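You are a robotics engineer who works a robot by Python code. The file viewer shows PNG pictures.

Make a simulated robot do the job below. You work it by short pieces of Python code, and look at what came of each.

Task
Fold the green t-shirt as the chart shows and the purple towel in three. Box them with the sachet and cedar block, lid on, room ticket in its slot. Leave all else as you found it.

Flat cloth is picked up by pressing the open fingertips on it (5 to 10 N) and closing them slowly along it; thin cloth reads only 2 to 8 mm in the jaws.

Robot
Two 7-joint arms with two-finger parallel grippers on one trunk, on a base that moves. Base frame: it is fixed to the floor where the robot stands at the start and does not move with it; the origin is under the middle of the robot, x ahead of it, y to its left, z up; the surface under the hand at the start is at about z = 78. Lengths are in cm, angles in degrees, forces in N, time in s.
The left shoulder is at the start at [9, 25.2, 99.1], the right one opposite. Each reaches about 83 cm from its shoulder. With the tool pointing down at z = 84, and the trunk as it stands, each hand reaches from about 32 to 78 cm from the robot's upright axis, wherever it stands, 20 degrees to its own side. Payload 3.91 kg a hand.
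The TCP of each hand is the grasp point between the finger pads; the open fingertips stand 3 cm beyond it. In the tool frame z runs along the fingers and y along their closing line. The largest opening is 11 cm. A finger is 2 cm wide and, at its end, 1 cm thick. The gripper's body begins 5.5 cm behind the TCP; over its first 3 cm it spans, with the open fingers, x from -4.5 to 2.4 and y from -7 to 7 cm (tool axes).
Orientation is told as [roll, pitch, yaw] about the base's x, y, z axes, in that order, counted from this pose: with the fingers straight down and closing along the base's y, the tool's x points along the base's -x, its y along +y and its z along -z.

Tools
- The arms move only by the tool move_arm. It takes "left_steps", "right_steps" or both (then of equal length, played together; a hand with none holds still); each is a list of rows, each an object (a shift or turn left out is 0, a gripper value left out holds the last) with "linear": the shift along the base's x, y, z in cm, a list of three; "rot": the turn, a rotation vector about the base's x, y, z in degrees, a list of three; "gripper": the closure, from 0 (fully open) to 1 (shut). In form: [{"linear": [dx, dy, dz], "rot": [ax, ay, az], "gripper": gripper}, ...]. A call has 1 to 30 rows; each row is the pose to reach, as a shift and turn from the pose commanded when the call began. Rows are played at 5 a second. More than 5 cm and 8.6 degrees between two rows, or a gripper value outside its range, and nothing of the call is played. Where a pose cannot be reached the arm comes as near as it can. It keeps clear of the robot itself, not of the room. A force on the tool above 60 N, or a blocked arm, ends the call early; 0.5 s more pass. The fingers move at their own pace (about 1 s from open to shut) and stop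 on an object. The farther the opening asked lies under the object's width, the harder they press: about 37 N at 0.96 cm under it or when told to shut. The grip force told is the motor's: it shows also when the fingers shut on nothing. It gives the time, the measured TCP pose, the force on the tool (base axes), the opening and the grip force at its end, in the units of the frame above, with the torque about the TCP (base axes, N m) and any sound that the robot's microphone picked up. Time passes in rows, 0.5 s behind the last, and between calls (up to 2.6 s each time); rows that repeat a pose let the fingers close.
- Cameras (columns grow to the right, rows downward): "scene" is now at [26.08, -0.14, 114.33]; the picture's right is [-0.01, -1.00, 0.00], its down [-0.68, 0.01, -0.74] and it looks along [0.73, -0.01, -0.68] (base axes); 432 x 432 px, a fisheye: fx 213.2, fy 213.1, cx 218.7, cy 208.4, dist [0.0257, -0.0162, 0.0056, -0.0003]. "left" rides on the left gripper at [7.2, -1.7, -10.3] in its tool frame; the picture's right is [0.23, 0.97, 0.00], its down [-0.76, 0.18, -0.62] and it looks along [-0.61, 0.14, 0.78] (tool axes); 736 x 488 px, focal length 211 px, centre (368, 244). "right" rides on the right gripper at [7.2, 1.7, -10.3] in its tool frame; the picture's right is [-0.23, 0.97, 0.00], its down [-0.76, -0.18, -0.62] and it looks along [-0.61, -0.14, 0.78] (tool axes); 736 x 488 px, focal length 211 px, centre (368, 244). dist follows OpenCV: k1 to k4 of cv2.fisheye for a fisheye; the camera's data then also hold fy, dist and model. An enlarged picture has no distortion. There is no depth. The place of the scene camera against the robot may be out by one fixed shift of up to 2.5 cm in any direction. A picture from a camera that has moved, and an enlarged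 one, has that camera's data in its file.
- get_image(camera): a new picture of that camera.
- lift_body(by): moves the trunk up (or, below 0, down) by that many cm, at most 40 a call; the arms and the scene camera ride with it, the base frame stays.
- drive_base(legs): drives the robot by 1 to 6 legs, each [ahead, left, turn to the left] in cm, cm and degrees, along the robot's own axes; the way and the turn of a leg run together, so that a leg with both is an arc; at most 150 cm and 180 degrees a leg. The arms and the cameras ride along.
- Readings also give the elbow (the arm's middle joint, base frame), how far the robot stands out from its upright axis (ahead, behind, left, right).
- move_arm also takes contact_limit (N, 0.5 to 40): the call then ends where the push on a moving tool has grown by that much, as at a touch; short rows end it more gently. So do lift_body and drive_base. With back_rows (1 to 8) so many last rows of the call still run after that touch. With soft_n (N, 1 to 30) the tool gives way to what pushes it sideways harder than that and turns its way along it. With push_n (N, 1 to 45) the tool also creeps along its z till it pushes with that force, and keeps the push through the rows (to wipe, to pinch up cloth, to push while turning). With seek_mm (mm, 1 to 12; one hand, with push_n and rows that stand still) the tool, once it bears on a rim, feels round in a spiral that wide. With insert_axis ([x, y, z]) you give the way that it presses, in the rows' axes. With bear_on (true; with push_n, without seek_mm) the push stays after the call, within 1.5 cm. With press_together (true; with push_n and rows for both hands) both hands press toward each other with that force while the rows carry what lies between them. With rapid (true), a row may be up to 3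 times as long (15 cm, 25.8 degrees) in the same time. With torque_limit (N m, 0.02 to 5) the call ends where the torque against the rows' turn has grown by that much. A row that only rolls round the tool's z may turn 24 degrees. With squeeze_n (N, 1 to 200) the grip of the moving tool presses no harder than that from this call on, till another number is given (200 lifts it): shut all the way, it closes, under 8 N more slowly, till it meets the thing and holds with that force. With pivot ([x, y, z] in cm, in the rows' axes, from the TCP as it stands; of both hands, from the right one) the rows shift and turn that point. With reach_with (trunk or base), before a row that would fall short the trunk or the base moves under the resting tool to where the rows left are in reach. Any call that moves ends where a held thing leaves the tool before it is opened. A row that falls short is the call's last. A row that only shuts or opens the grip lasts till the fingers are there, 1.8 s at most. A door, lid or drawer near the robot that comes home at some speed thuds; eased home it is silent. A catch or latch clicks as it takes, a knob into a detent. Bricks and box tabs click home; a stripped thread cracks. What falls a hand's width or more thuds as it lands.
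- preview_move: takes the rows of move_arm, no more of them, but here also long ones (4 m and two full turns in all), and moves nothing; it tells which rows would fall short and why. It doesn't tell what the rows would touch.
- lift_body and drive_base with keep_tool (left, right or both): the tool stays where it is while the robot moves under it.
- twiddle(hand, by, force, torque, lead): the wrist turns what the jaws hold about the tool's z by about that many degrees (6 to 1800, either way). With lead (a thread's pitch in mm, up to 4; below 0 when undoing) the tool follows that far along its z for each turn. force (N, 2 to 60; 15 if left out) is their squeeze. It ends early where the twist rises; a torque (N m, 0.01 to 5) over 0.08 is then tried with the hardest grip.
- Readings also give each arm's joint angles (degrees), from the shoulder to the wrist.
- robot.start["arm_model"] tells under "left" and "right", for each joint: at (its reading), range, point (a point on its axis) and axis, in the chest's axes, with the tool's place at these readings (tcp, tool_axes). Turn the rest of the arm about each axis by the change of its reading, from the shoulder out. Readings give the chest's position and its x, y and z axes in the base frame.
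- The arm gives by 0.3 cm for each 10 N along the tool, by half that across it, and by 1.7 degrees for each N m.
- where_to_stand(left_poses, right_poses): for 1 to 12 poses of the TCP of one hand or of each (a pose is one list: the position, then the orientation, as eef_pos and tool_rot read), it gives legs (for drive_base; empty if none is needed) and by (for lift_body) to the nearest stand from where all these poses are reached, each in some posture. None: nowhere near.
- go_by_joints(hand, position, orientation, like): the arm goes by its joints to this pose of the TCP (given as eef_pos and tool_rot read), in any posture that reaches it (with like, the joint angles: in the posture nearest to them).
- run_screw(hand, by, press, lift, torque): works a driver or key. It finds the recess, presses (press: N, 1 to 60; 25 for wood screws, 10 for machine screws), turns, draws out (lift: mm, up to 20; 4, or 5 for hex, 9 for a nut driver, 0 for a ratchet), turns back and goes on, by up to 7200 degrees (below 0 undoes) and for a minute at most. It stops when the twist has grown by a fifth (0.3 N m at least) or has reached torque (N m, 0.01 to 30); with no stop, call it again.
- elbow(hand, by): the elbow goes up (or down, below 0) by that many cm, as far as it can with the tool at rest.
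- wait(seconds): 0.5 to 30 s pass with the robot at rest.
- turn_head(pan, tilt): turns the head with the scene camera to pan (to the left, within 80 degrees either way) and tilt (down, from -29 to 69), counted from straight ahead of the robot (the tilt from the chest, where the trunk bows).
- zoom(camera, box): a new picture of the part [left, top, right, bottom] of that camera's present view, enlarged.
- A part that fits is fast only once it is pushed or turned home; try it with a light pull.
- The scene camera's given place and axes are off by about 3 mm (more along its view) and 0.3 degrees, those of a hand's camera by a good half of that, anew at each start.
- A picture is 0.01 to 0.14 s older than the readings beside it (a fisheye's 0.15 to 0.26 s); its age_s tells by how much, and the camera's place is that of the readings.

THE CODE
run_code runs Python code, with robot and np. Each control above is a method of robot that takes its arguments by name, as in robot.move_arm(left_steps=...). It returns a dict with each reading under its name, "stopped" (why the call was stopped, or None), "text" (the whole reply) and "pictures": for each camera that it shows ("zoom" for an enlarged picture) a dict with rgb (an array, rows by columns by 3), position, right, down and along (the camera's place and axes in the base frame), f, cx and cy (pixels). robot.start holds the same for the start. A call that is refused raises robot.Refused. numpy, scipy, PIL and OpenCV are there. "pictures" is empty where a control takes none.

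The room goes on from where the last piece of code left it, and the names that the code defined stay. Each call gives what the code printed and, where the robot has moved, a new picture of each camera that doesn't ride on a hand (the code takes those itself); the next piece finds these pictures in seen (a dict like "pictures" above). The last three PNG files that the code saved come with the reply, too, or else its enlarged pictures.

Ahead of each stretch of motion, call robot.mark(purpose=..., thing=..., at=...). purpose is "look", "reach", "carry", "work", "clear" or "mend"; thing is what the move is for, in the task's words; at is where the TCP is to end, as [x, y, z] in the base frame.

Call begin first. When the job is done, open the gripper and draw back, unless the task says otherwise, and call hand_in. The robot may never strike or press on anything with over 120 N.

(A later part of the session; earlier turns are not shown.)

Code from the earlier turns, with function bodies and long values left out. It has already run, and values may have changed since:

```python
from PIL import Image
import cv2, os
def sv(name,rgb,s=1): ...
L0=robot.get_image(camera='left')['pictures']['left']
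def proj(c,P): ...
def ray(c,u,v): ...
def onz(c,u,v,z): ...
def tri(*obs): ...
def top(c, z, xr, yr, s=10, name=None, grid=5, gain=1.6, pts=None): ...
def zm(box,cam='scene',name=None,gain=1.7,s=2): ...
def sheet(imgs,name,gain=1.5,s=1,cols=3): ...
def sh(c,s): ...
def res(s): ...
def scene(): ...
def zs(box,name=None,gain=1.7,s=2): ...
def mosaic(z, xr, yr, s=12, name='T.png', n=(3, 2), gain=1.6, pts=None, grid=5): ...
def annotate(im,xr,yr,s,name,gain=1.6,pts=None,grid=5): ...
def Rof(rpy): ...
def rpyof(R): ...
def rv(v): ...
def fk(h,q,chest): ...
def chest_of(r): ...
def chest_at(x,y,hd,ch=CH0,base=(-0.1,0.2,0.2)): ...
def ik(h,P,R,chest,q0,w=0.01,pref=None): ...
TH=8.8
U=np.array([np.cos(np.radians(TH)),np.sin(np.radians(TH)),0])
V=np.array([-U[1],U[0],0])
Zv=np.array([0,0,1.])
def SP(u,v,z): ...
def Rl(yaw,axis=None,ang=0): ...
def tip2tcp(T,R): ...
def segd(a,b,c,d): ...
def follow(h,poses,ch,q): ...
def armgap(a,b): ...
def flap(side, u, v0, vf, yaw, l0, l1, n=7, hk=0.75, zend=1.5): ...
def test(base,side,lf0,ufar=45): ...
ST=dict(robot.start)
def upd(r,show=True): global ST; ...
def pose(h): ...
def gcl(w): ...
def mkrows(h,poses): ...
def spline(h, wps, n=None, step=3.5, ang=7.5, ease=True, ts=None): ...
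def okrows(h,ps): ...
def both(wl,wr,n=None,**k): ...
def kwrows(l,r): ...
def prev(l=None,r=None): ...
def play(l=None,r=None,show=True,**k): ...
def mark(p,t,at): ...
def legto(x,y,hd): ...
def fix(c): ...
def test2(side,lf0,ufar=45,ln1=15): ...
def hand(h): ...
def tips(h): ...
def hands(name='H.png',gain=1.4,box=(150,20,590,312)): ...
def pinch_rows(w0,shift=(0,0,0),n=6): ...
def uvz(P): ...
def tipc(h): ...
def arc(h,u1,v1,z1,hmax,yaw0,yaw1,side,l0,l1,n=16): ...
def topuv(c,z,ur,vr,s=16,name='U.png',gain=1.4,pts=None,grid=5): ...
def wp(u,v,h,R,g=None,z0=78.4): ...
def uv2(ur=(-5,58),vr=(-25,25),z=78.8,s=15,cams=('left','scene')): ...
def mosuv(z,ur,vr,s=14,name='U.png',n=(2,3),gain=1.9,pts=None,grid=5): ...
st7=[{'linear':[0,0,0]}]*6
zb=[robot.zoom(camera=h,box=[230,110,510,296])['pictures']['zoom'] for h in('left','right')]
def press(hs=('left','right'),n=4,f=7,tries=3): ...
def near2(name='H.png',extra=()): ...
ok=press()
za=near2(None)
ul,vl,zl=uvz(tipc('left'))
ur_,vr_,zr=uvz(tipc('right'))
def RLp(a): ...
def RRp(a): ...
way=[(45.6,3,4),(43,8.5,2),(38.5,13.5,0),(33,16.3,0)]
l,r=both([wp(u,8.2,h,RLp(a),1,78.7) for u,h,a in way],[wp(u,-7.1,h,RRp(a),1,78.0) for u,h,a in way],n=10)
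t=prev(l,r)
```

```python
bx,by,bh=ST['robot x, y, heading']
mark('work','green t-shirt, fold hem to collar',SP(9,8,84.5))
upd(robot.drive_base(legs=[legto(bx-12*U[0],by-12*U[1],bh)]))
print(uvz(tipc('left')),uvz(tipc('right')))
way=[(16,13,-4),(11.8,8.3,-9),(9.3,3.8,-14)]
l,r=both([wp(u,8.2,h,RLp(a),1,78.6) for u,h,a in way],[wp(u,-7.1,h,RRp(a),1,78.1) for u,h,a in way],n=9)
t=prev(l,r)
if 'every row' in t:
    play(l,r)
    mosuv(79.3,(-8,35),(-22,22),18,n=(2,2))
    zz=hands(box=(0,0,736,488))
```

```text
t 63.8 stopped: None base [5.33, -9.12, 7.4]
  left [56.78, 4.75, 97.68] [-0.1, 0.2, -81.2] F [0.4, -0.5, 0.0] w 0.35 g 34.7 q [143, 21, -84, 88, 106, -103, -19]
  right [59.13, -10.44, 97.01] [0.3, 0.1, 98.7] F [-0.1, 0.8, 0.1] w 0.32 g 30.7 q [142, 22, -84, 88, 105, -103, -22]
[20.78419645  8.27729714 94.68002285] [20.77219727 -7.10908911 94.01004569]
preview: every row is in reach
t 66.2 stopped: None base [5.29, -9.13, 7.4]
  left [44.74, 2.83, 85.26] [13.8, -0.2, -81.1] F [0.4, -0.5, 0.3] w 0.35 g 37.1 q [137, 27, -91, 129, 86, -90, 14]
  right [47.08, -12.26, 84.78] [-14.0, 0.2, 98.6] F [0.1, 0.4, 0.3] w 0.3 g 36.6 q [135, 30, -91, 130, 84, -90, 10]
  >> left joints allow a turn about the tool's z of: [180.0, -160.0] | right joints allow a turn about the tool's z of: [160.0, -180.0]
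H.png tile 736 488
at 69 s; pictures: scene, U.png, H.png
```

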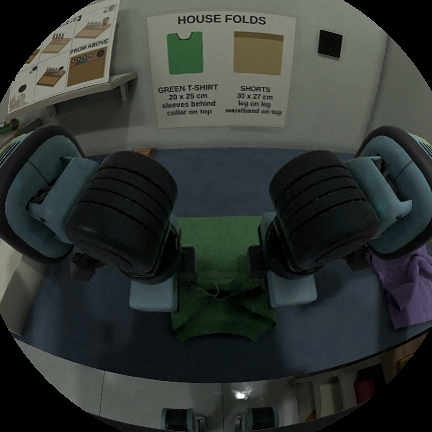

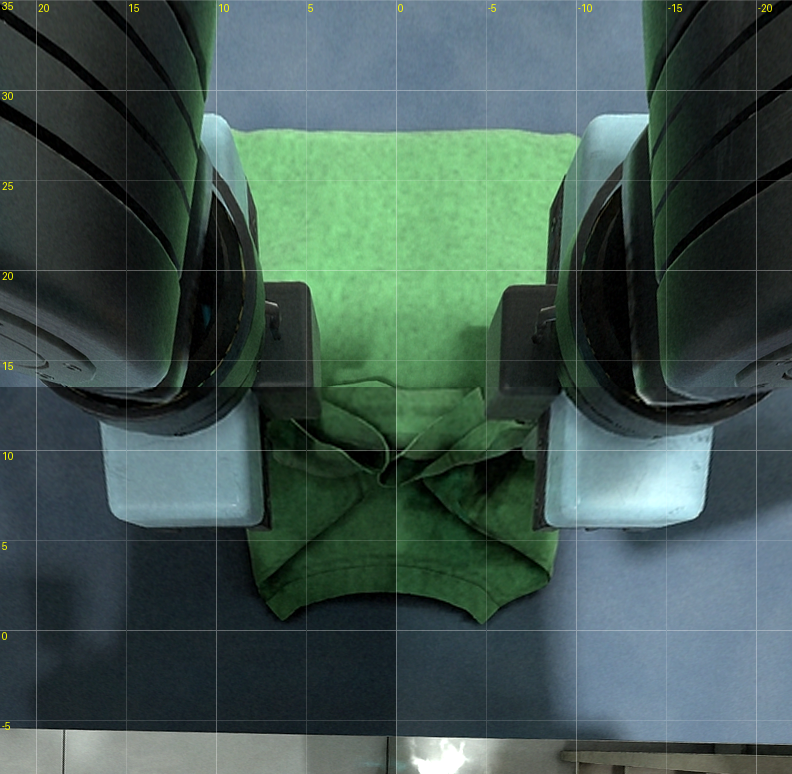

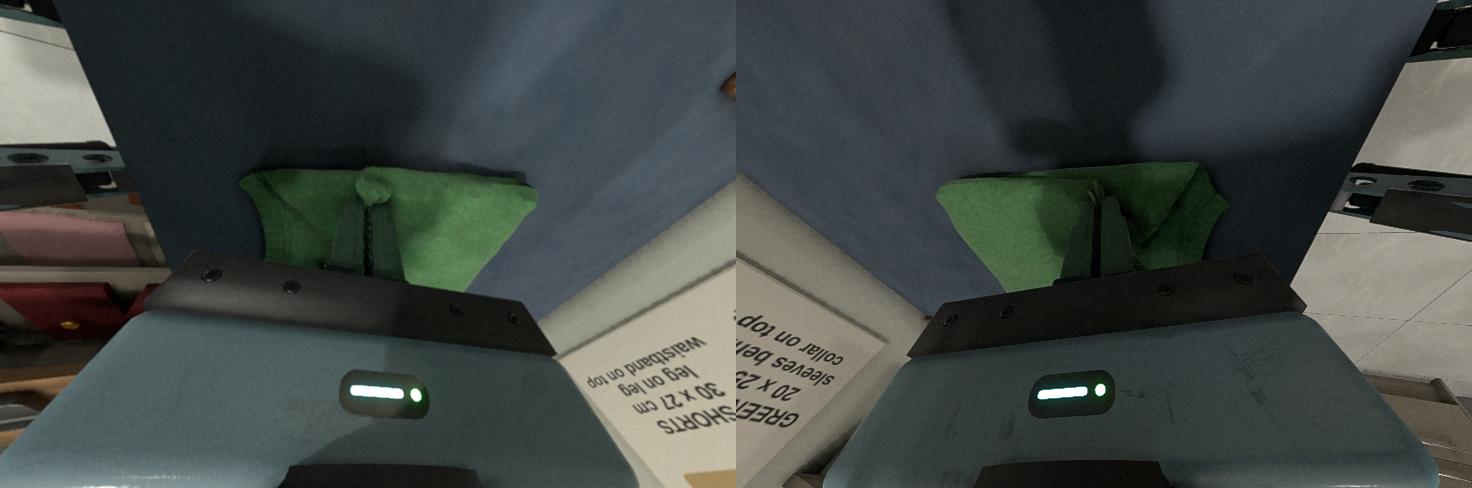

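```python
for z in (78.5,79.5,80.5):
    print(z,uvz(onz(zz[0],537,192,z)).round(1),uvz(onz(zz[1],200,190,z)).round(1), uvz(onz(zz[0],239,182,z)).round(1),uvz(onz(zz[1],1229-736,205,z)).round(1))
near2();
```

```text
78.5 [29.6  9.8 78.5] [28.6 -9.2 78.5] [ 0.4  7.2 78.5] [ 0.6 -4.7 78.5]
79.5 [28.  10.1 79.5] [27.1 -9.5 79.5] [ 0.6  7.7 79.5] [ 0.9 -5.3 79.5]
80.5 [26.5 10.5 80.5] [25.5 -9.9 80.5] [ 0.9  8.2 80.5] [ 1.1 -5.9 80.5]
H.png tile 736 488
at 71 s; pictures: H.png
```

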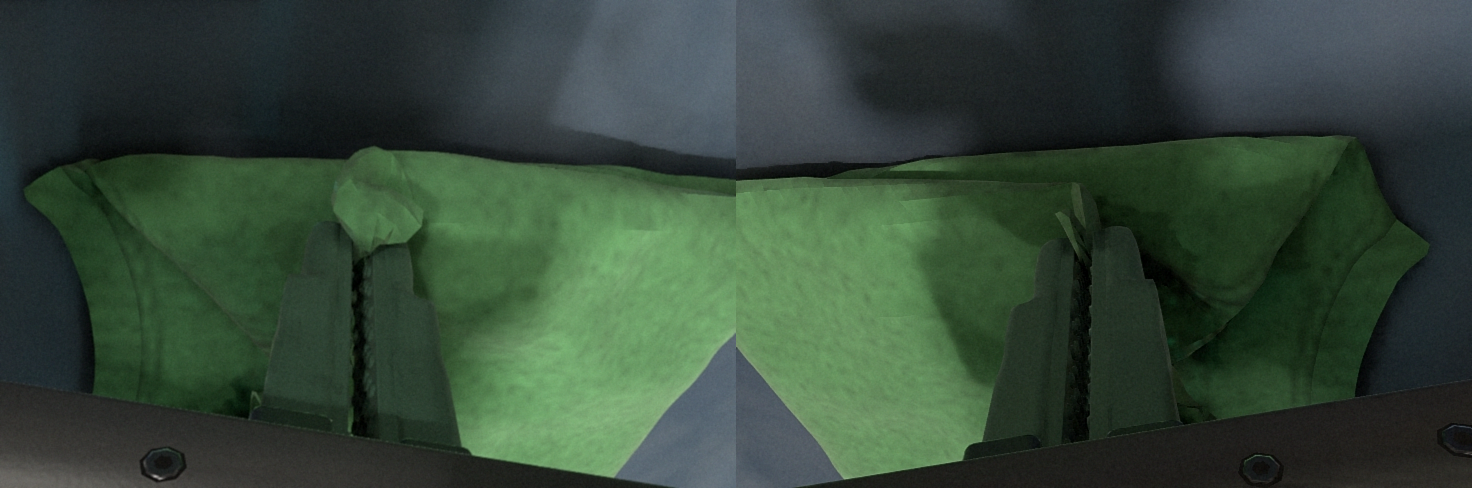

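```python
g=gcl(4.5)
seq=[(8.2,3.4,-16,1),(7.0,2.9,-18,1),(6.5,2.5,-19,1),(6.4,2.4,-19,gcl(2)),(6.1,2.5,-19,gcl(3.5)),(5.8,3.0,-19,g),(5.4,5.5,-14,g),(6.5,8.5,-8,g),(10,10.5,-2,g),(14,11,2,g),(18,11,4,g),(21.5,10.6,5,gcl(5.5)),(23.5,10.3,5,gcl(6))]
l=[wp(u,8.2+min(1,i/12)*0.3,h,RLp(a),gg,78.6) for i,(u,h,a,gg) in enumerate(seq)]
r=[wp(u,-7.1-min(1,i/12)*0.3,h,RRp(a),gg,78.1) for i,(u,h,a,gg) in enumerate(seq)]
print(okrows('left',l),okrows('right',r))
t=prev(l,r)
if 'every row' in t:
    mark('work','green t-shirt, lay the hem down and let go',l[2][0])
    play(l,r)
    mosuv(80,(-8,35),(-22,22),18,n=(2,2))
    zz=hands(box=(0,0,736,488))
```

```text
True True
preview: every row is in reach
t 73.9 stopped: None base [5.29, -9.12, 7.4]
  left [59.67, 5.43, 91.93] [-5.1, 0.1, -81.4] F [-0.1, 0.0, -0.1] w 6.02 g 0.0 q [137, 19, -86, 81, 104, -101, -25]
  right [62.07, -10.34, 91.41] [5.3, 0.0, 99.2] F [-0.2, 0.2, 0.1] w 6.02 g 0.0 q [136, 20, -86, 80, 103, -101, -29]
  >> left joints allow a turn about the tool's z of: [140.0, -200.0] | right joints allow a turn about the tool's z of: [220.0, -140.0]
H.png tile 736 488
at 74 s; pictures: scene, U.png, H.png
```

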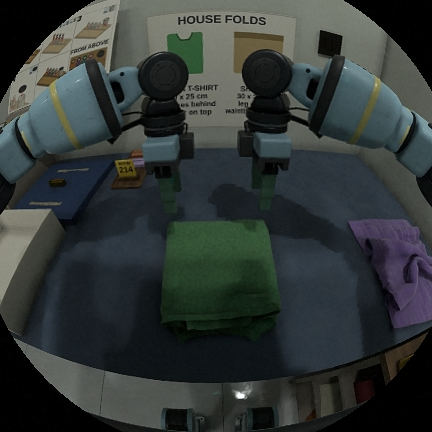

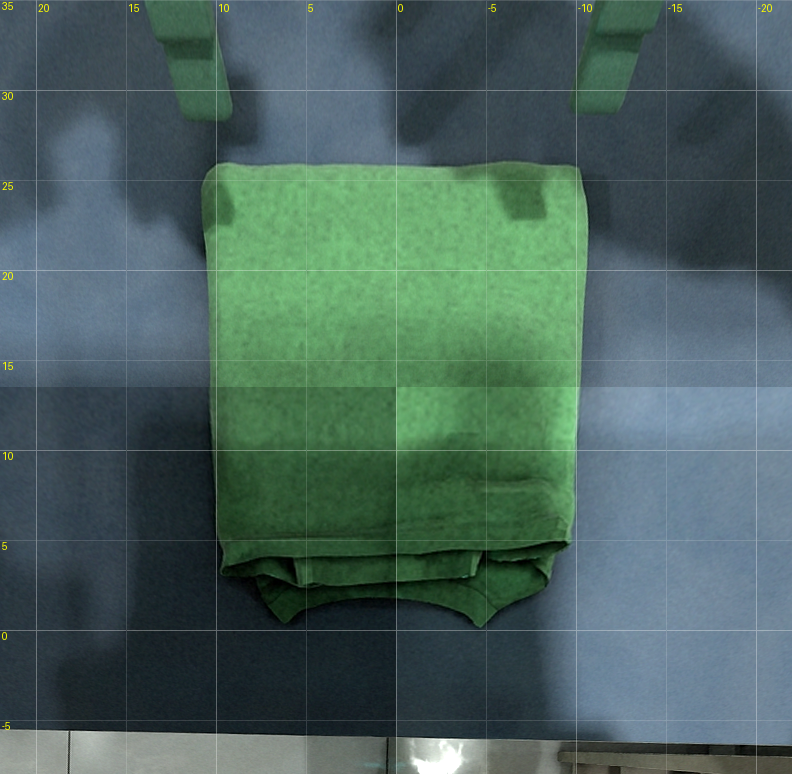

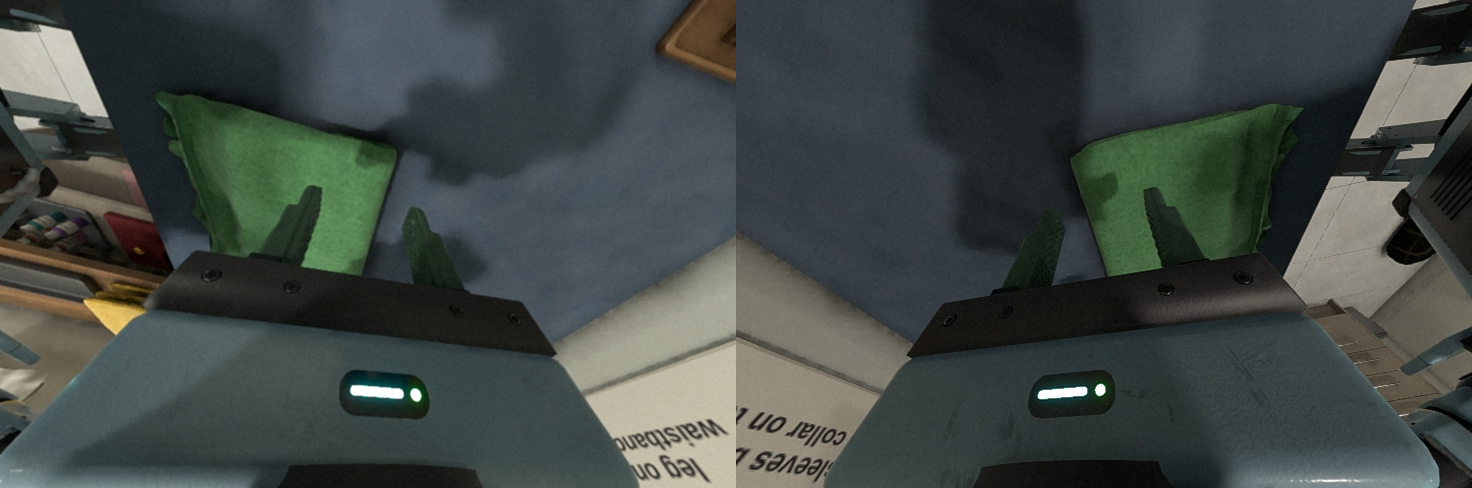

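```python
mark('look','box',pose('left')[0])
r=upd(robot.turn_head(pan=60,tilt=42),show=False)
c=scene(); sv('S.png',np.clip(c['rgb']*1.7,0,255),2.4); SL=c
top(c,0,(-70,90),(-10,170),6,'F0.png',grid=10,gain=2);
```

```text
at 76 s; pictures: scene, S.png, F0.png
```

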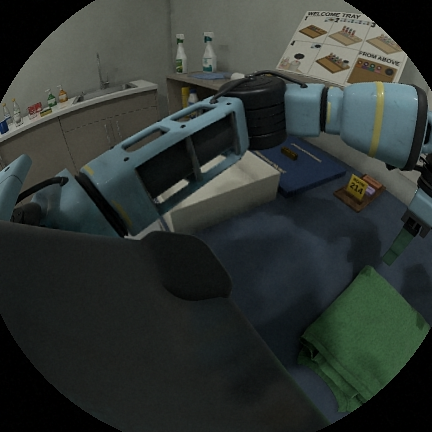

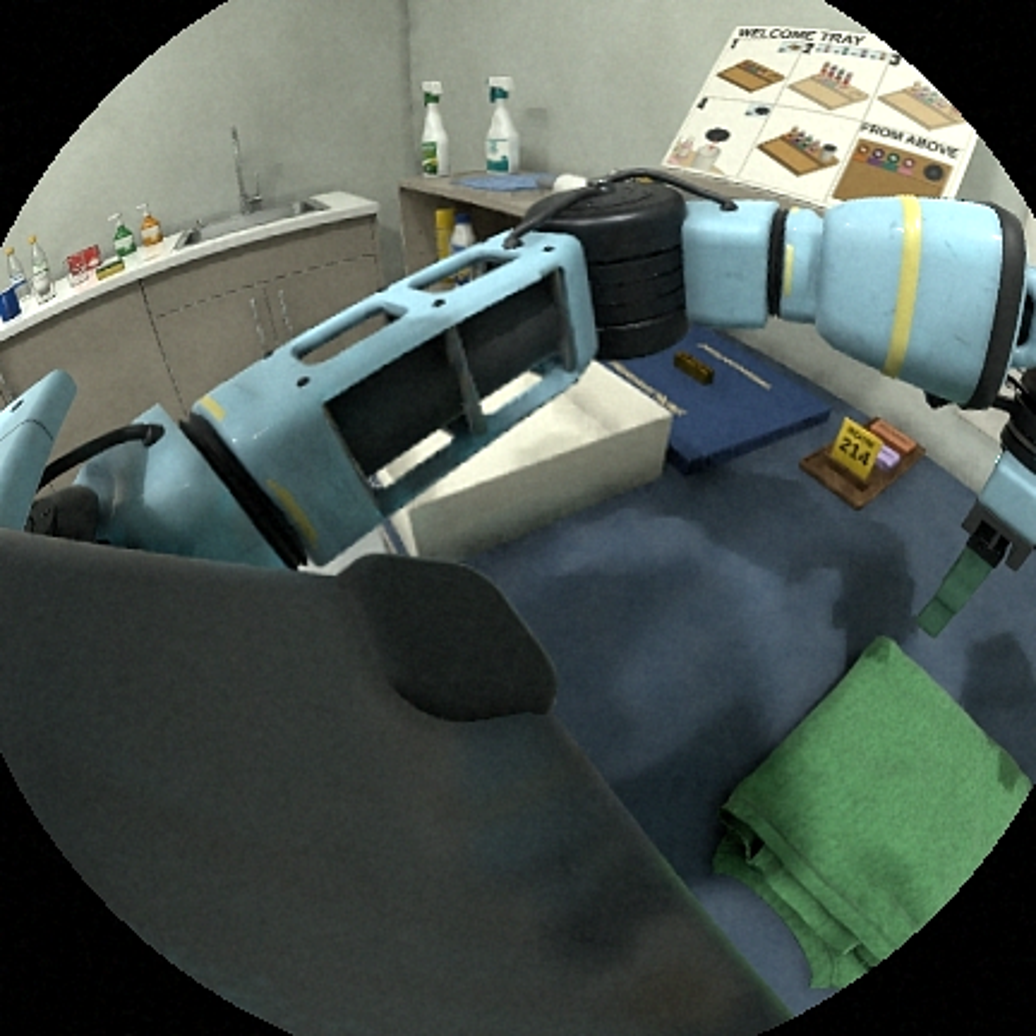

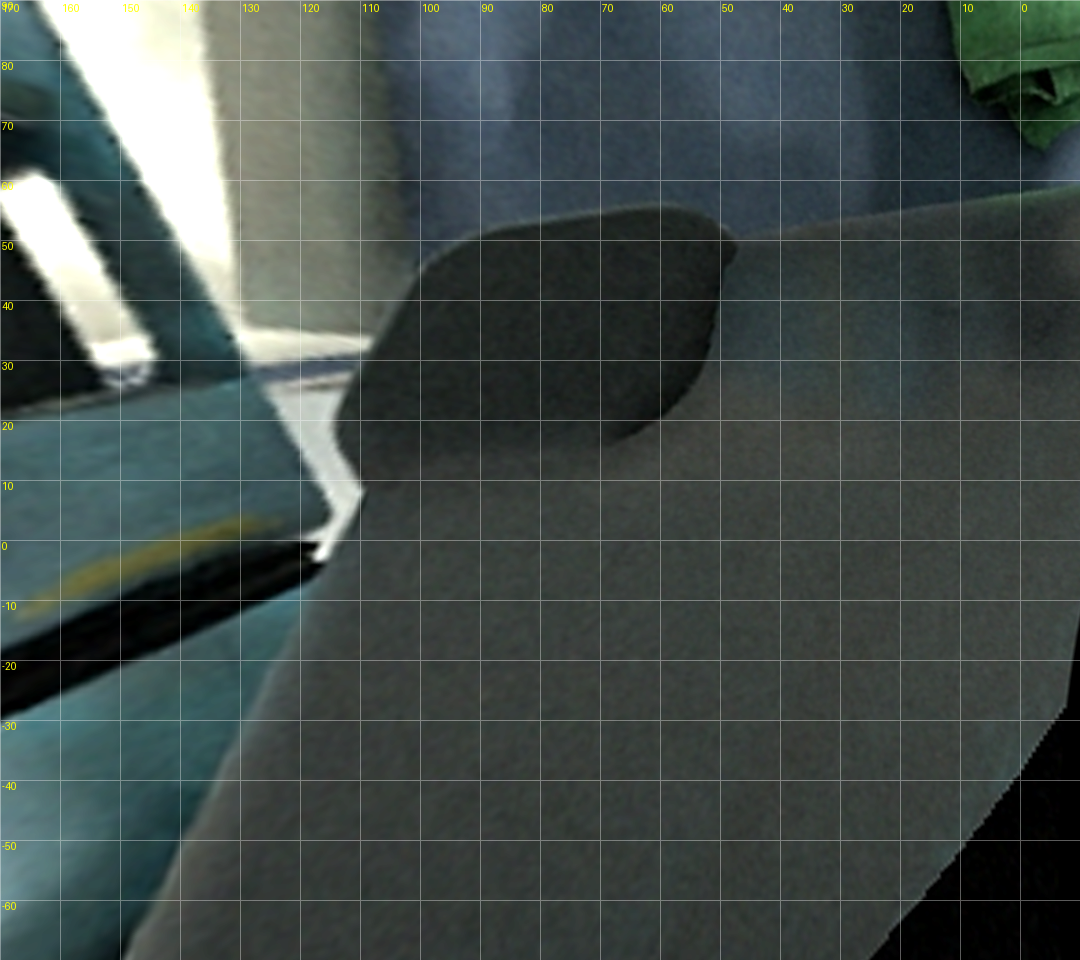

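```python
Rc=hand('right'); top(Rc,0,(-80,60),(-10,220),5,'F0.png',grid=10,gain=1.2)
top(L0,0,(-40,100),(40,240),5,'F1.png',grid=10,gain=1.2)
BA=6.9; A_=np.array([np.cos(np.radians(BA)),np.sin(np.radians(BA)),0]); B_=np.array([-A_[1],A_[0],0]); BO=np.array([27.3,32.5,0])
def BP(a,b,z): return BO+a*A_+b*B_+z*Zv
print(BP(28.9,0,0),BP(28.9,31.1,0))
r=robot.where_to_stand(left_poses=[list(BP(a,20,z))+[0,0,BA-90] for a,z in((3,84),(26,110))],right_poses=[list(BP(a,4.6,z))+[0,0,BA+90] for a,z in((3,84),(26,110))]); print(r['text'])
```

```text
[55.99068718 35.97195464  0.        ] [52.25443149 66.84670798  0.        ]
legs: [[7.5, 45.0, 0.0]]
by: 20.0
at 76 s; pictures: scene, F0.png, F1.png
```

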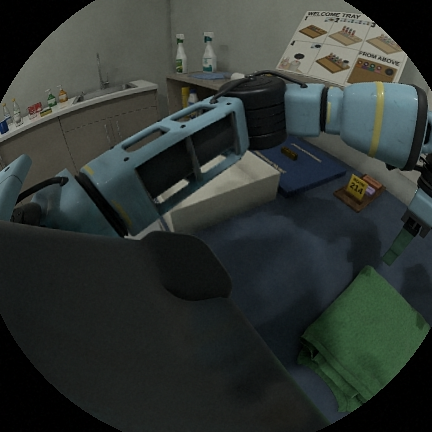

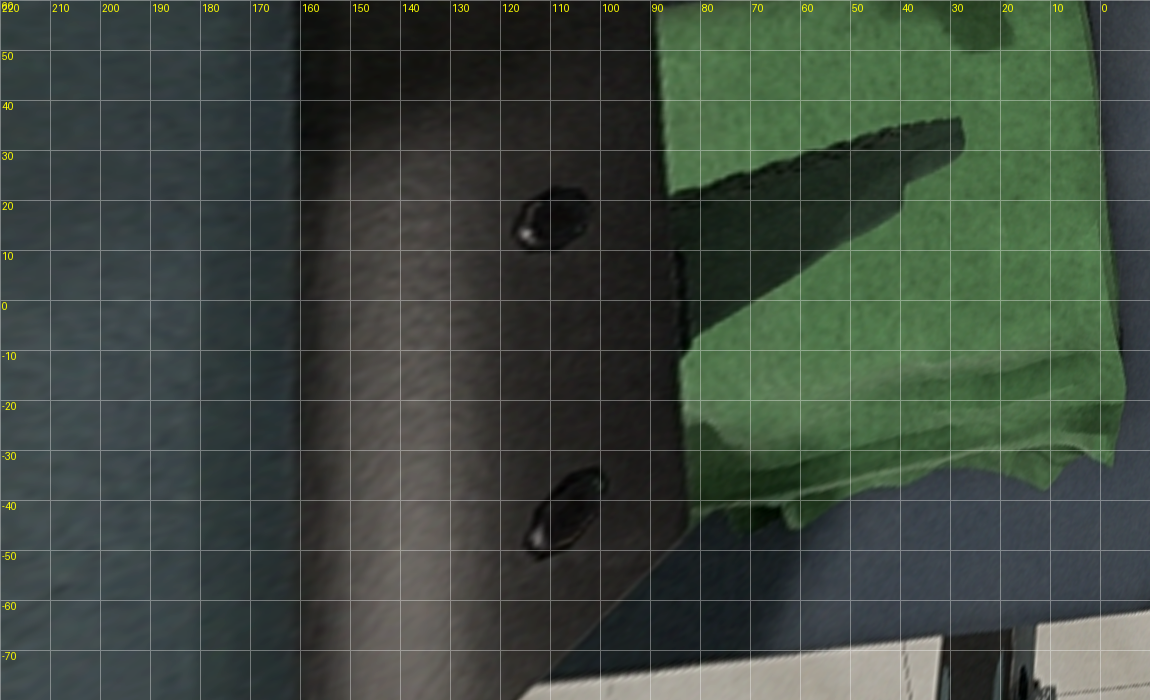

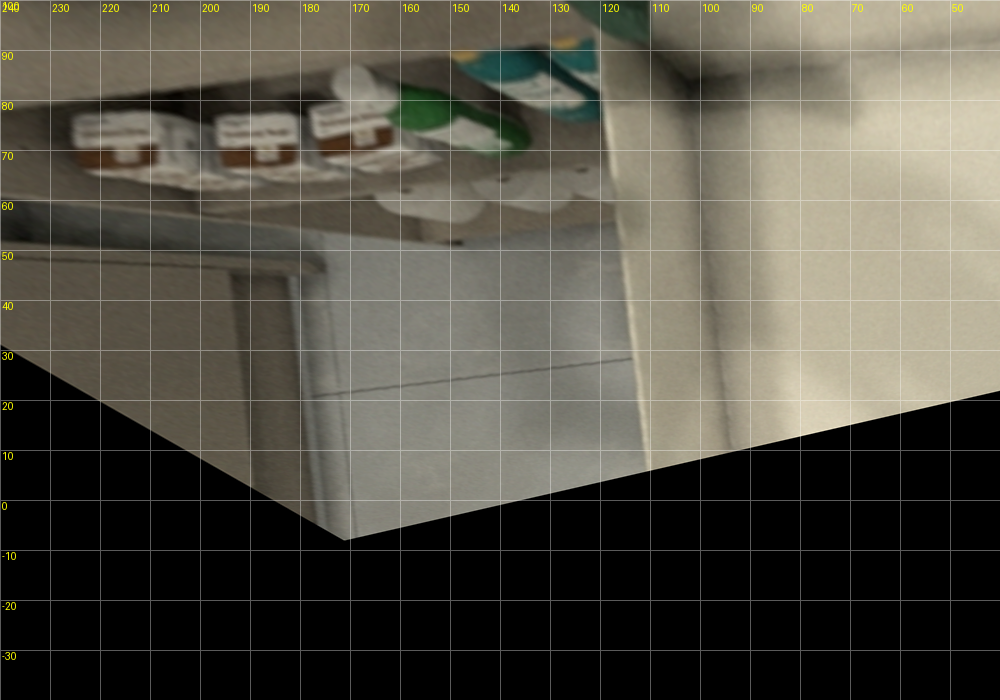

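```python
print('bin',onz(zz[1],672,255,0).round(0))
mark('reach','green t-shirt, folded end',SP(24.2,8,81.5))
upd(robot.turn_head(pan=0,tilt=45),show=False)
W0=4.6
l,r=both([wp(24.2,8.1,1.6,RLp(6),gcl(W0),78.8)],[wp(24.2,-7.5,1.6,RRp(6),gcl(W0),78.2)],n=5)
play(l,r); print([uvz(p).round(1) for p in tips('left')+tips('right')])
near2(); uv2(ur=(14,34),vr=(-14,14),z=79,s=26,cams=('left','right'))
```

```text
bin [-171.  103.    0.]
t 78.9 stopped: None base [5.29, -9.12, 7.4]
  left [60.46, 5.15, 83.34] [-5.9, 0.1, -81.4] F [-0.3, 0.1, 0.4] w 4.51 g 0.0 q [130, 19, -90, 81, 98, -94, -26]
  right [62.93, -10.21, 82.7] [6.1, -0.1, 98.7] F [0.0, 0.2, 0.6] w 4.54 g 0.1 q [129, 20, -90, 81, 98, -94, -30]
  >> left joints allow a turn about the tool's z of: [140.0, -200.0] | right joints allow a turn about the tool's z of: [200.0, -140.0]
[array([21.9,  8.1, 80.6]), array([26.4,  8.1, 80.1]), array([26.5, -7.5, 79.5]), array([22. , -7.4, 80. ])]
H.png tile 736 488
at 81 s; pictures: scene, H.png, U.png
```

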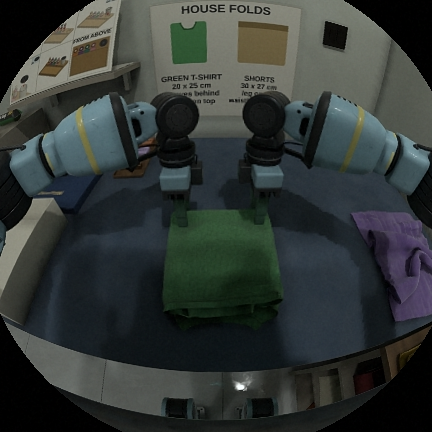

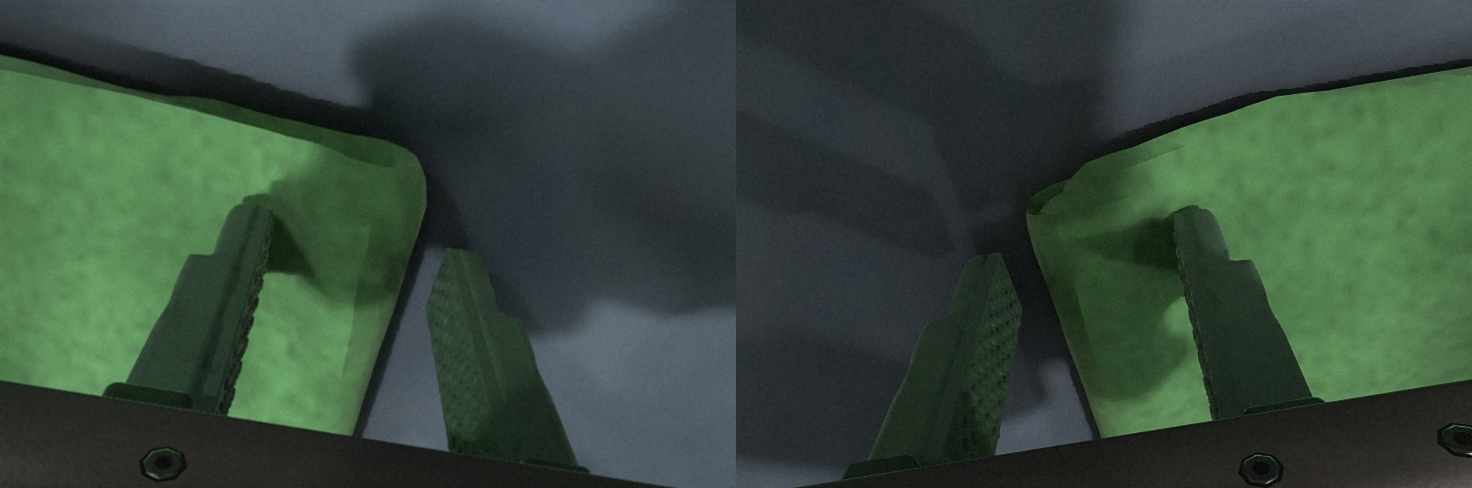

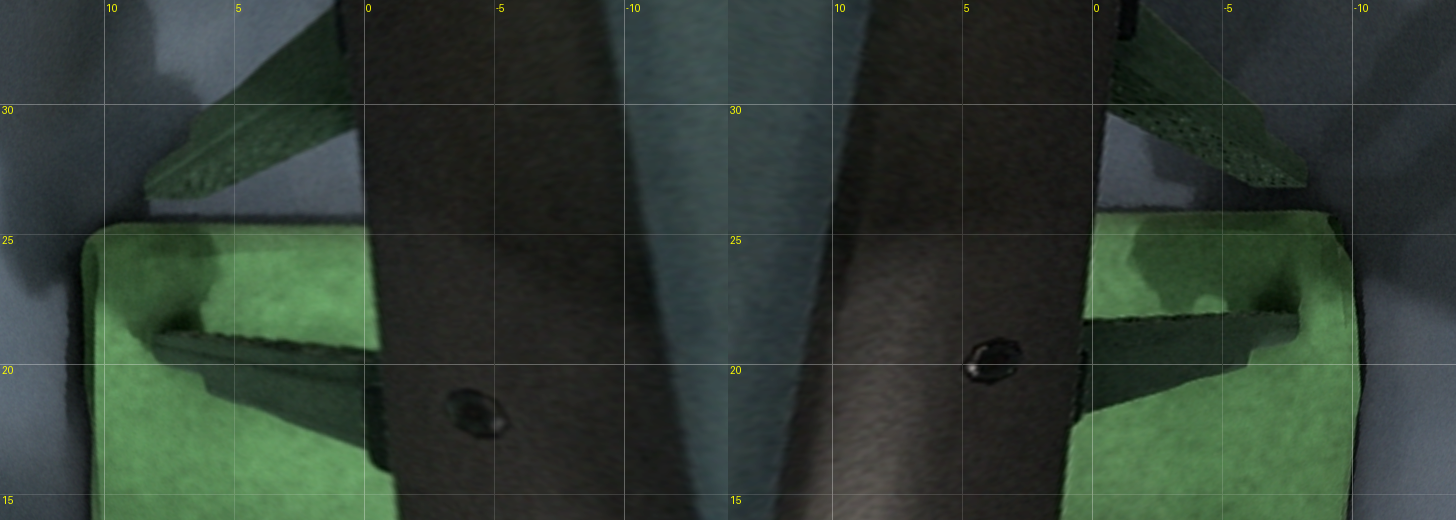

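```python
mark('work','green t-shirt, pinch folded end',SP(22.6,8,81.7))
ok=press(n=7)
za=near2(None)
if ok:
    pr=pinch_rows(4.5,-1.4*U,6); pr=pr+[pr[-1]]*2
    r_=upd(robot.move_arm(left_steps=pr,right_steps=pr,push_n=7))
near2(extra=za);
```

```text
press [4.1 3.3] [array([21.82,  8.07, 79.24]), array([26.31,  8.06, 78.77]), array([26.34, -7.42, 78.16]), array([21.83, -7.42, 78.65])]
press [5.7 6.8] [array([21.81,  8.04, 79.19]), array([26.3 ,  8.03, 78.72]), array([26.29, -7.43, 78.03]), array([21.8 , -7.43, 78.52])]
t 86.3 stopped: None base [5.29, -9.12, 7.4]
  left [59.06, 4.85, 82.3] [-5.7, -0.2, -81.0] F [2.2, -1.3, 7.6] w 0.7 g 30.9 q [128, 20, -90, 85, 97, -93, -23]
  right [61.46, -10.48, 81.47] [5.6, -0.5, 98.5] F [2.5, 0.0, 6.6] w 0.73 g 30.3 q [127, 22, -90, 86, 96, -93, -27]
  >> left joints allow a turn about the tool's z of: [140.0, -200.0] | right joints allow a turn about the tool's z of: [200.0, -140.0]
H.png tile 736 488
at 86 s; pictures: scene, H.png
```

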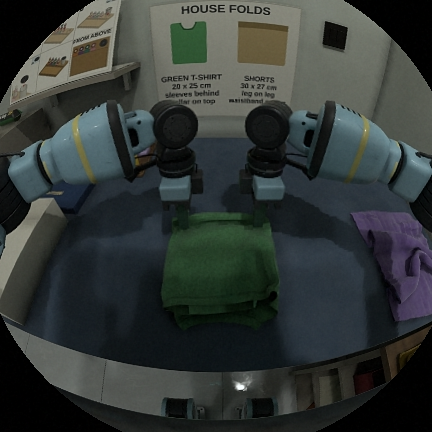

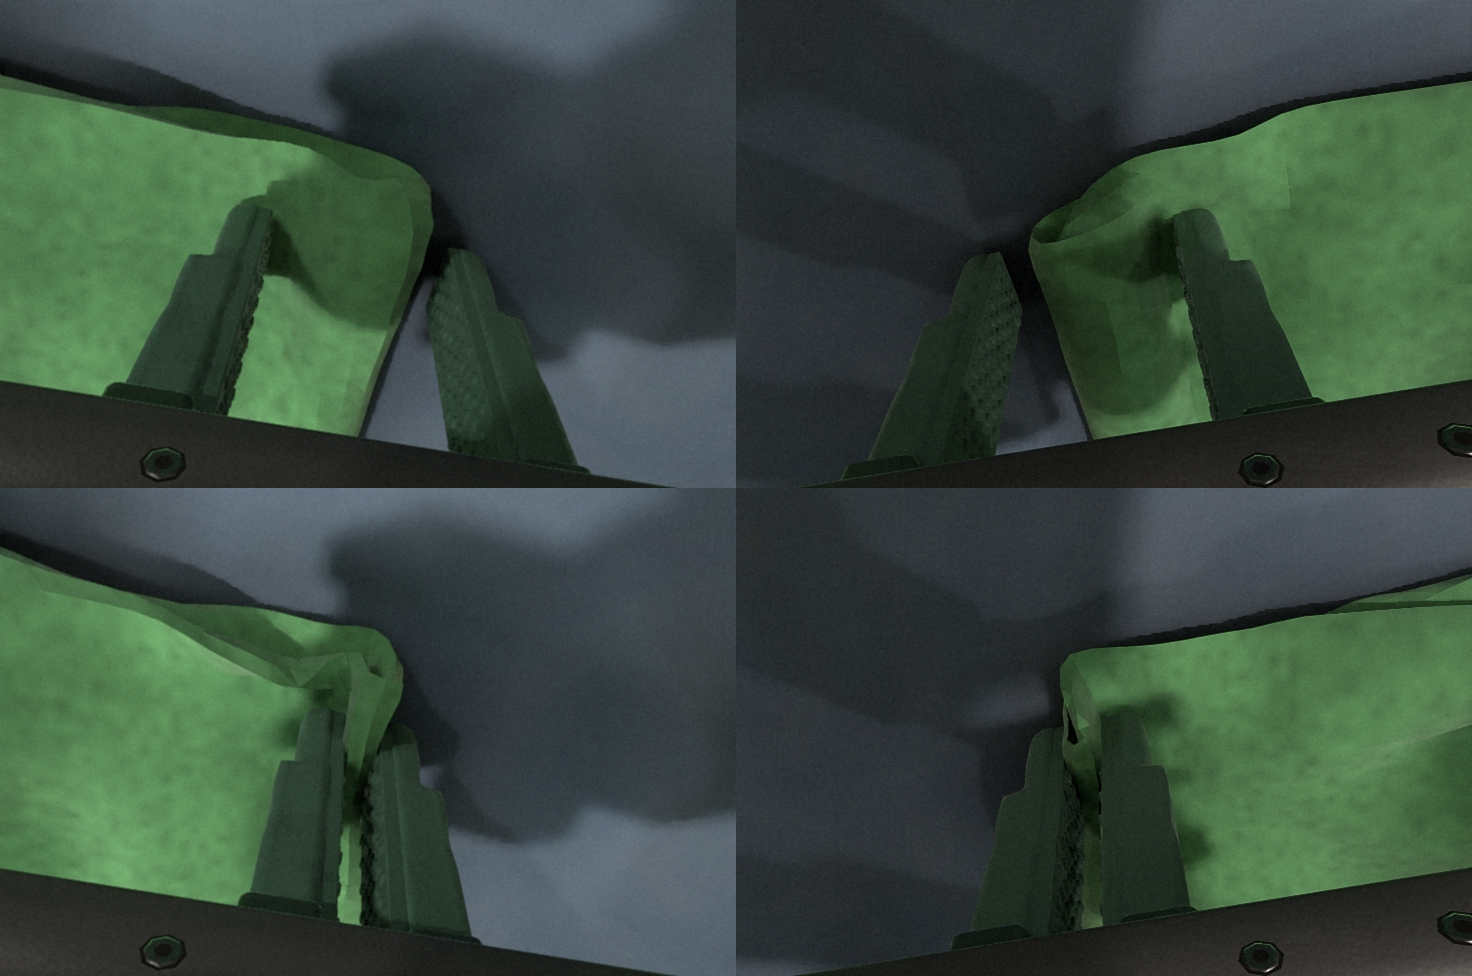

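```python
way=[(22,3.5,4),(19,10,0),(15.5,16,-3),(13,20,-5)]
l,r=both([wp(u,8.1,h,RLp(a),1,78.9) for u,h,a in way],[wp(u,-7.5,h,RRp(a),1,78.3) for u,h,a in way],n=12)
t=prev(l,r)
if 'every row' in t:
    mark('carry','green t-shirt',BP(16,20,113))
    play(l,r,show=False)
    upd(robot.lift_body(by=12)); print(ST['chest position'],ST['chest axes'],ST['trunk travel left (down, up)'])
    zz=hands(box=(0,0,736,488)); zs([120,100,320,360],'a.png',gain=2)
```

```text
preview: every row is in reach
t 91.7 stopped: None base [5.29, -9.12, 7.4]
  left [48.78, 3.41, 113.45] [4.6, 0.4, -81.2] F [0.2, -0.6, -0.4] w 0.68 g 30.0 q [130, 20, -66, 100, 102, -115, -5]
  right [51.2, -12.05, 112.84] [-4.8, 0.5, 98.9] F [0.0, 0.9, -0.2] w 0.7 g 29.1 q [129, 23, -66, 102, 101, -115, -9]
[10.71, -8.63, 111.97] [[0.8671, 0.1125, -0.4852], [-0.1287, 0.9917, 0.0], [0.4812, 0.0624, 0.8744]] [-37.4, 14.0]
H.png tile 736 488
at 92 s; pictures: scene, H.png, a.png
```

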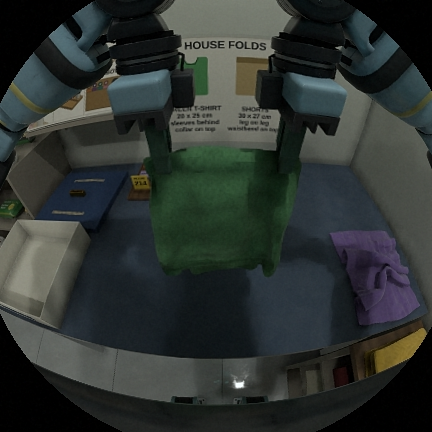

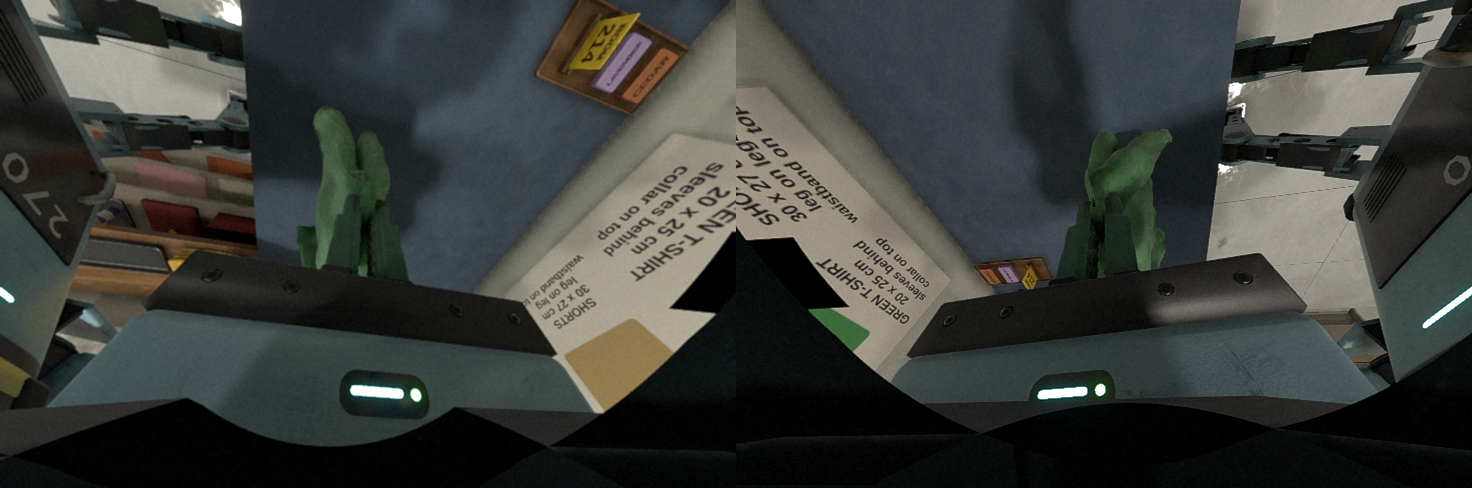

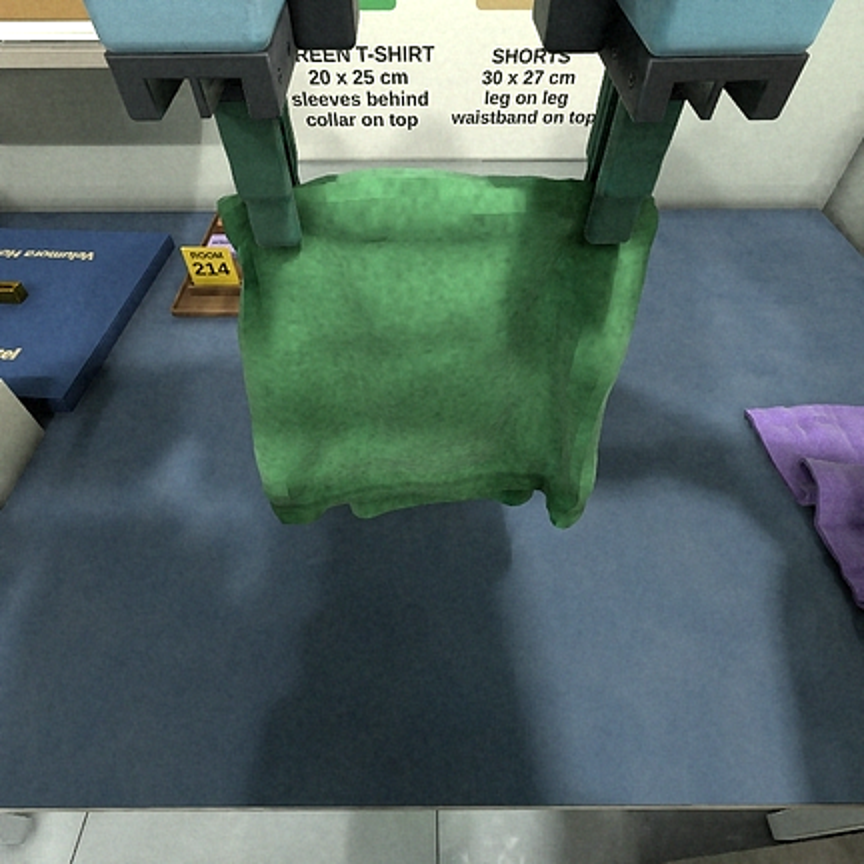

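```python
P=BP(-30,12.6,0); leg=legto(P[0],P[1],6.9); print(leg)
mark('carry','green t-shirt',BP(16,20,113))
upd(robot.drive_base(legs=[leg]))
def abz(P): d=np.asarray(P)-BO; return np.array([d@A_,d@B_,P[2]])
print(abz(tipc('left')),abz(tipc('right')))
def topab(c,z,ar,br,s=16,name='B.png',gain=1.4,pts=None,grid=5):
    us=np.arange(ar[1],ar[0],-1/s); vs=np.arange(br[1],br[0],-1/s)
    A,B=np.meshgrid(us,vs,indexing='ij'); P=BO+A[...,None]*A_+B[...,None]*B_+z*Zv
    w=np.nan_to_num(proj(c,P),nan=-10).astype(np.float32)
    im=cv2.remap(c['rgb'].astype(np.uint8),w[...,0],w[...,1],cv2.INTER_CUBIC)
    annotate(im,ar,br,s,name,gain,pts,grid); return im
def ab2(cs,z,ar=(-6,35),br=(-6,37),s=13,name='B.png',gain=1.3,pts=None):
    ims=[]
    for c in cs:
        if isinstance(c,str): c=scene() if c=='scene' else hand(c)
        topab(c,z,ar,br,s,'_t.png',gain=gain,pts=pts); ims.append(Image.open('_t.png').copy())
    os.remove('_t.png'); o=Image.new('RGB',(sum(i.width for i in ims),ims[0].height)); x=0
    for i in ims: o.paste(i,(x,0)); x+=i.width
    o.save(name)
ab2([zs([110,130,320,360]),'left','right'],86.3,pts=[(0,0),(0,31.1),(28.9,0),(28.9,31.1)])
zz=hands(box=(0,0,736,488),gain=1.1)
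```

```text
[-2.9, 51.3, -0.5]
t 97.5 stopped: None base [-3.66, 41.08, 7.5]
  left [39.43, 53.68, 113.53] [4.7, 0.4, -81.2] F [-0.1, -0.7, -0.5] w 0.68 g 29.2 q [131, 20, -66, 100, 102, -115, -5]
  right [41.85, 38.25, 112.93] [-4.8, 0.4, 99.0] F [0.0, 0.9, -0.2] w 0.7 g 28.8 q [129, 23, -66, 102, 101, -115, -9]
[ 14.83163312  19.59835258 110.5401607 ] [ 15.38703585   3.9487062  109.94059427]
H.png tile 736 488
at 98 s; pictures: scene, B.png, H.png
```

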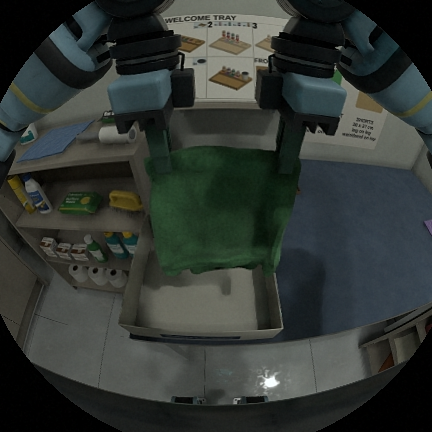

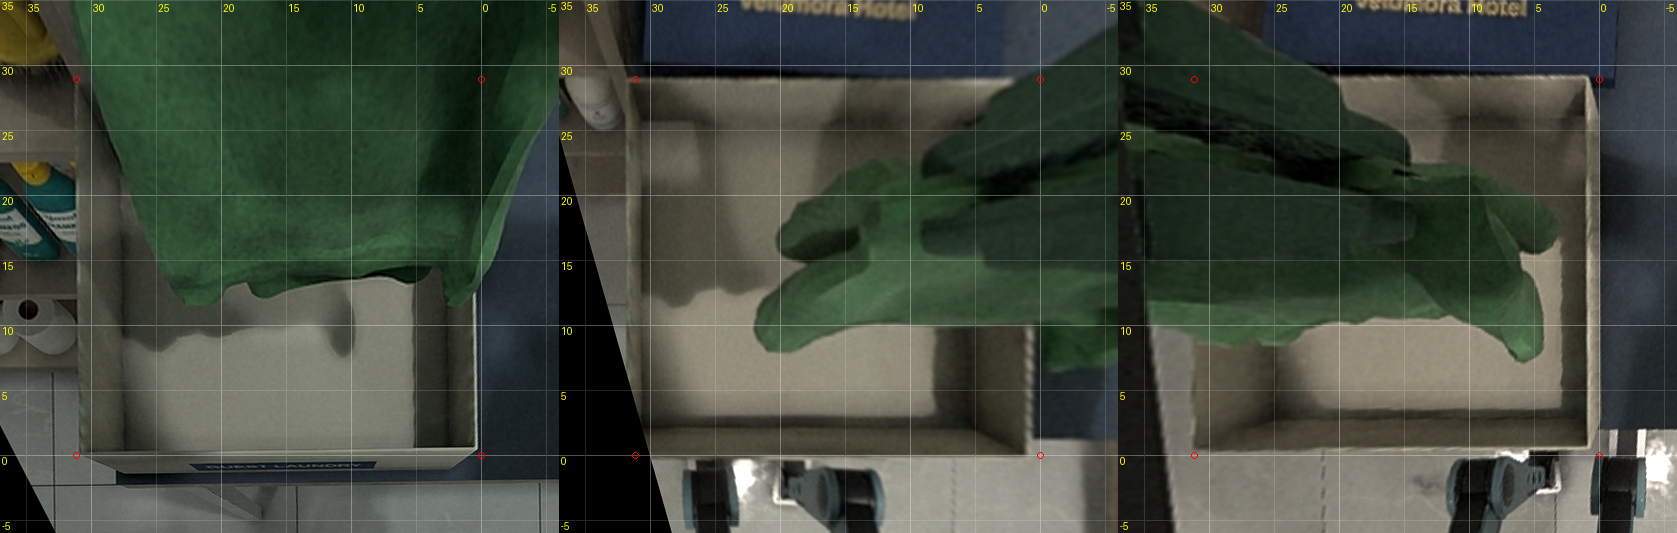

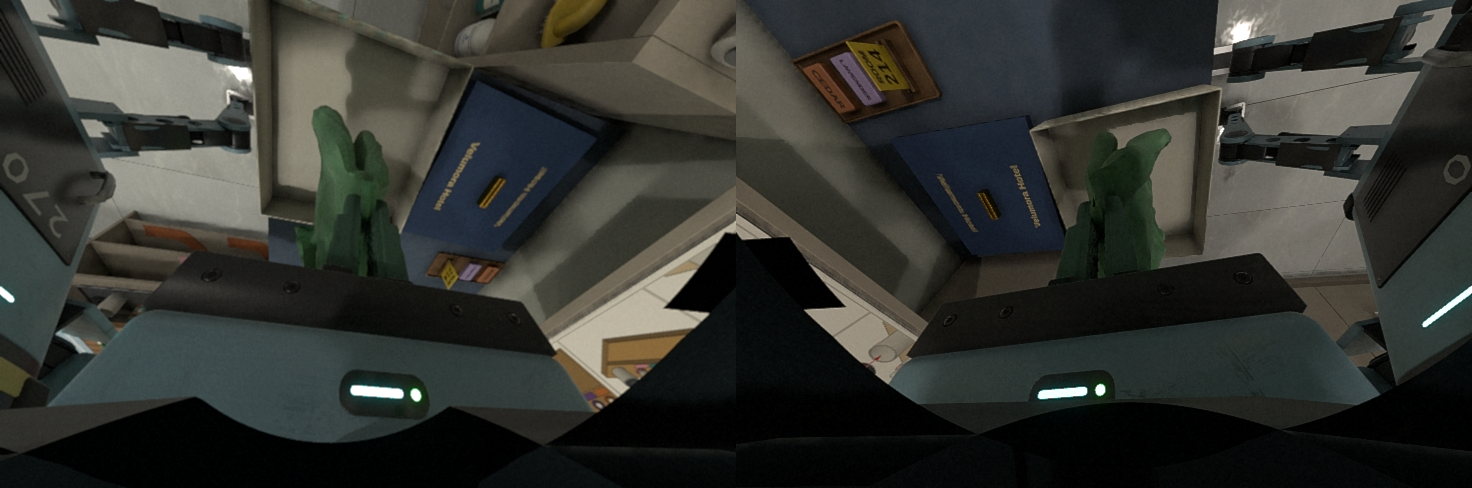

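```python
def RLb(a): return Rl(BA-90,B_,a)
def RRb(a): return Rl(BA+90,B_,a)
def wb(a,b,z,R,g=None): return (tip2tcp(BP(a,b,z),R),R,g)
way=[(25,110.8,-14),(33.5,110,-22),(36,107.5,-24),(35.3,104,-24)]
l,r=both([wb(a,20.6,z+0.3,RLb(k),1) for a,z,k in way],[wb(a,5.0,z-0.3,RRb(k),1) for a,z,k in way],n=13)
t=prev(l,r)
if 'every row' in t:
    mark('carry','green t-shirt',BP(5.8,20.6,84))
    play(l,r)
    zz=hands(box=(0,0,736,488),gain=1.2); zs([130,120,310,340],'a.png',gain=2)
```

```text
preview: every row is in reach
t 100.6 stopped: None base [-3.66, 41.09, 7.5]
  left [58.7, 56.99, 107.0] [23.9, 0.1, -83.2] F [-0.3, -1.1, -0.4] w 0.65 g 29.3 q [133, 18, -88, 76, 81, -86, -32]
  right [60.52, 41.58, 106.43] [-23.9, 0.1, 97.0] F [0.0, 0.9, -0.3] w 0.7 g 28.5 q [133, 18, -89, 77, 81, -86, -30]
  >> left joints allow a turn about the tool's z of: [140.0, -220.0] | right joints allow a turn about the tool's z of: [200.0, -140.0]
H.png tile 736 488
at 102 s; pictures: scene, H.png, a.png
```

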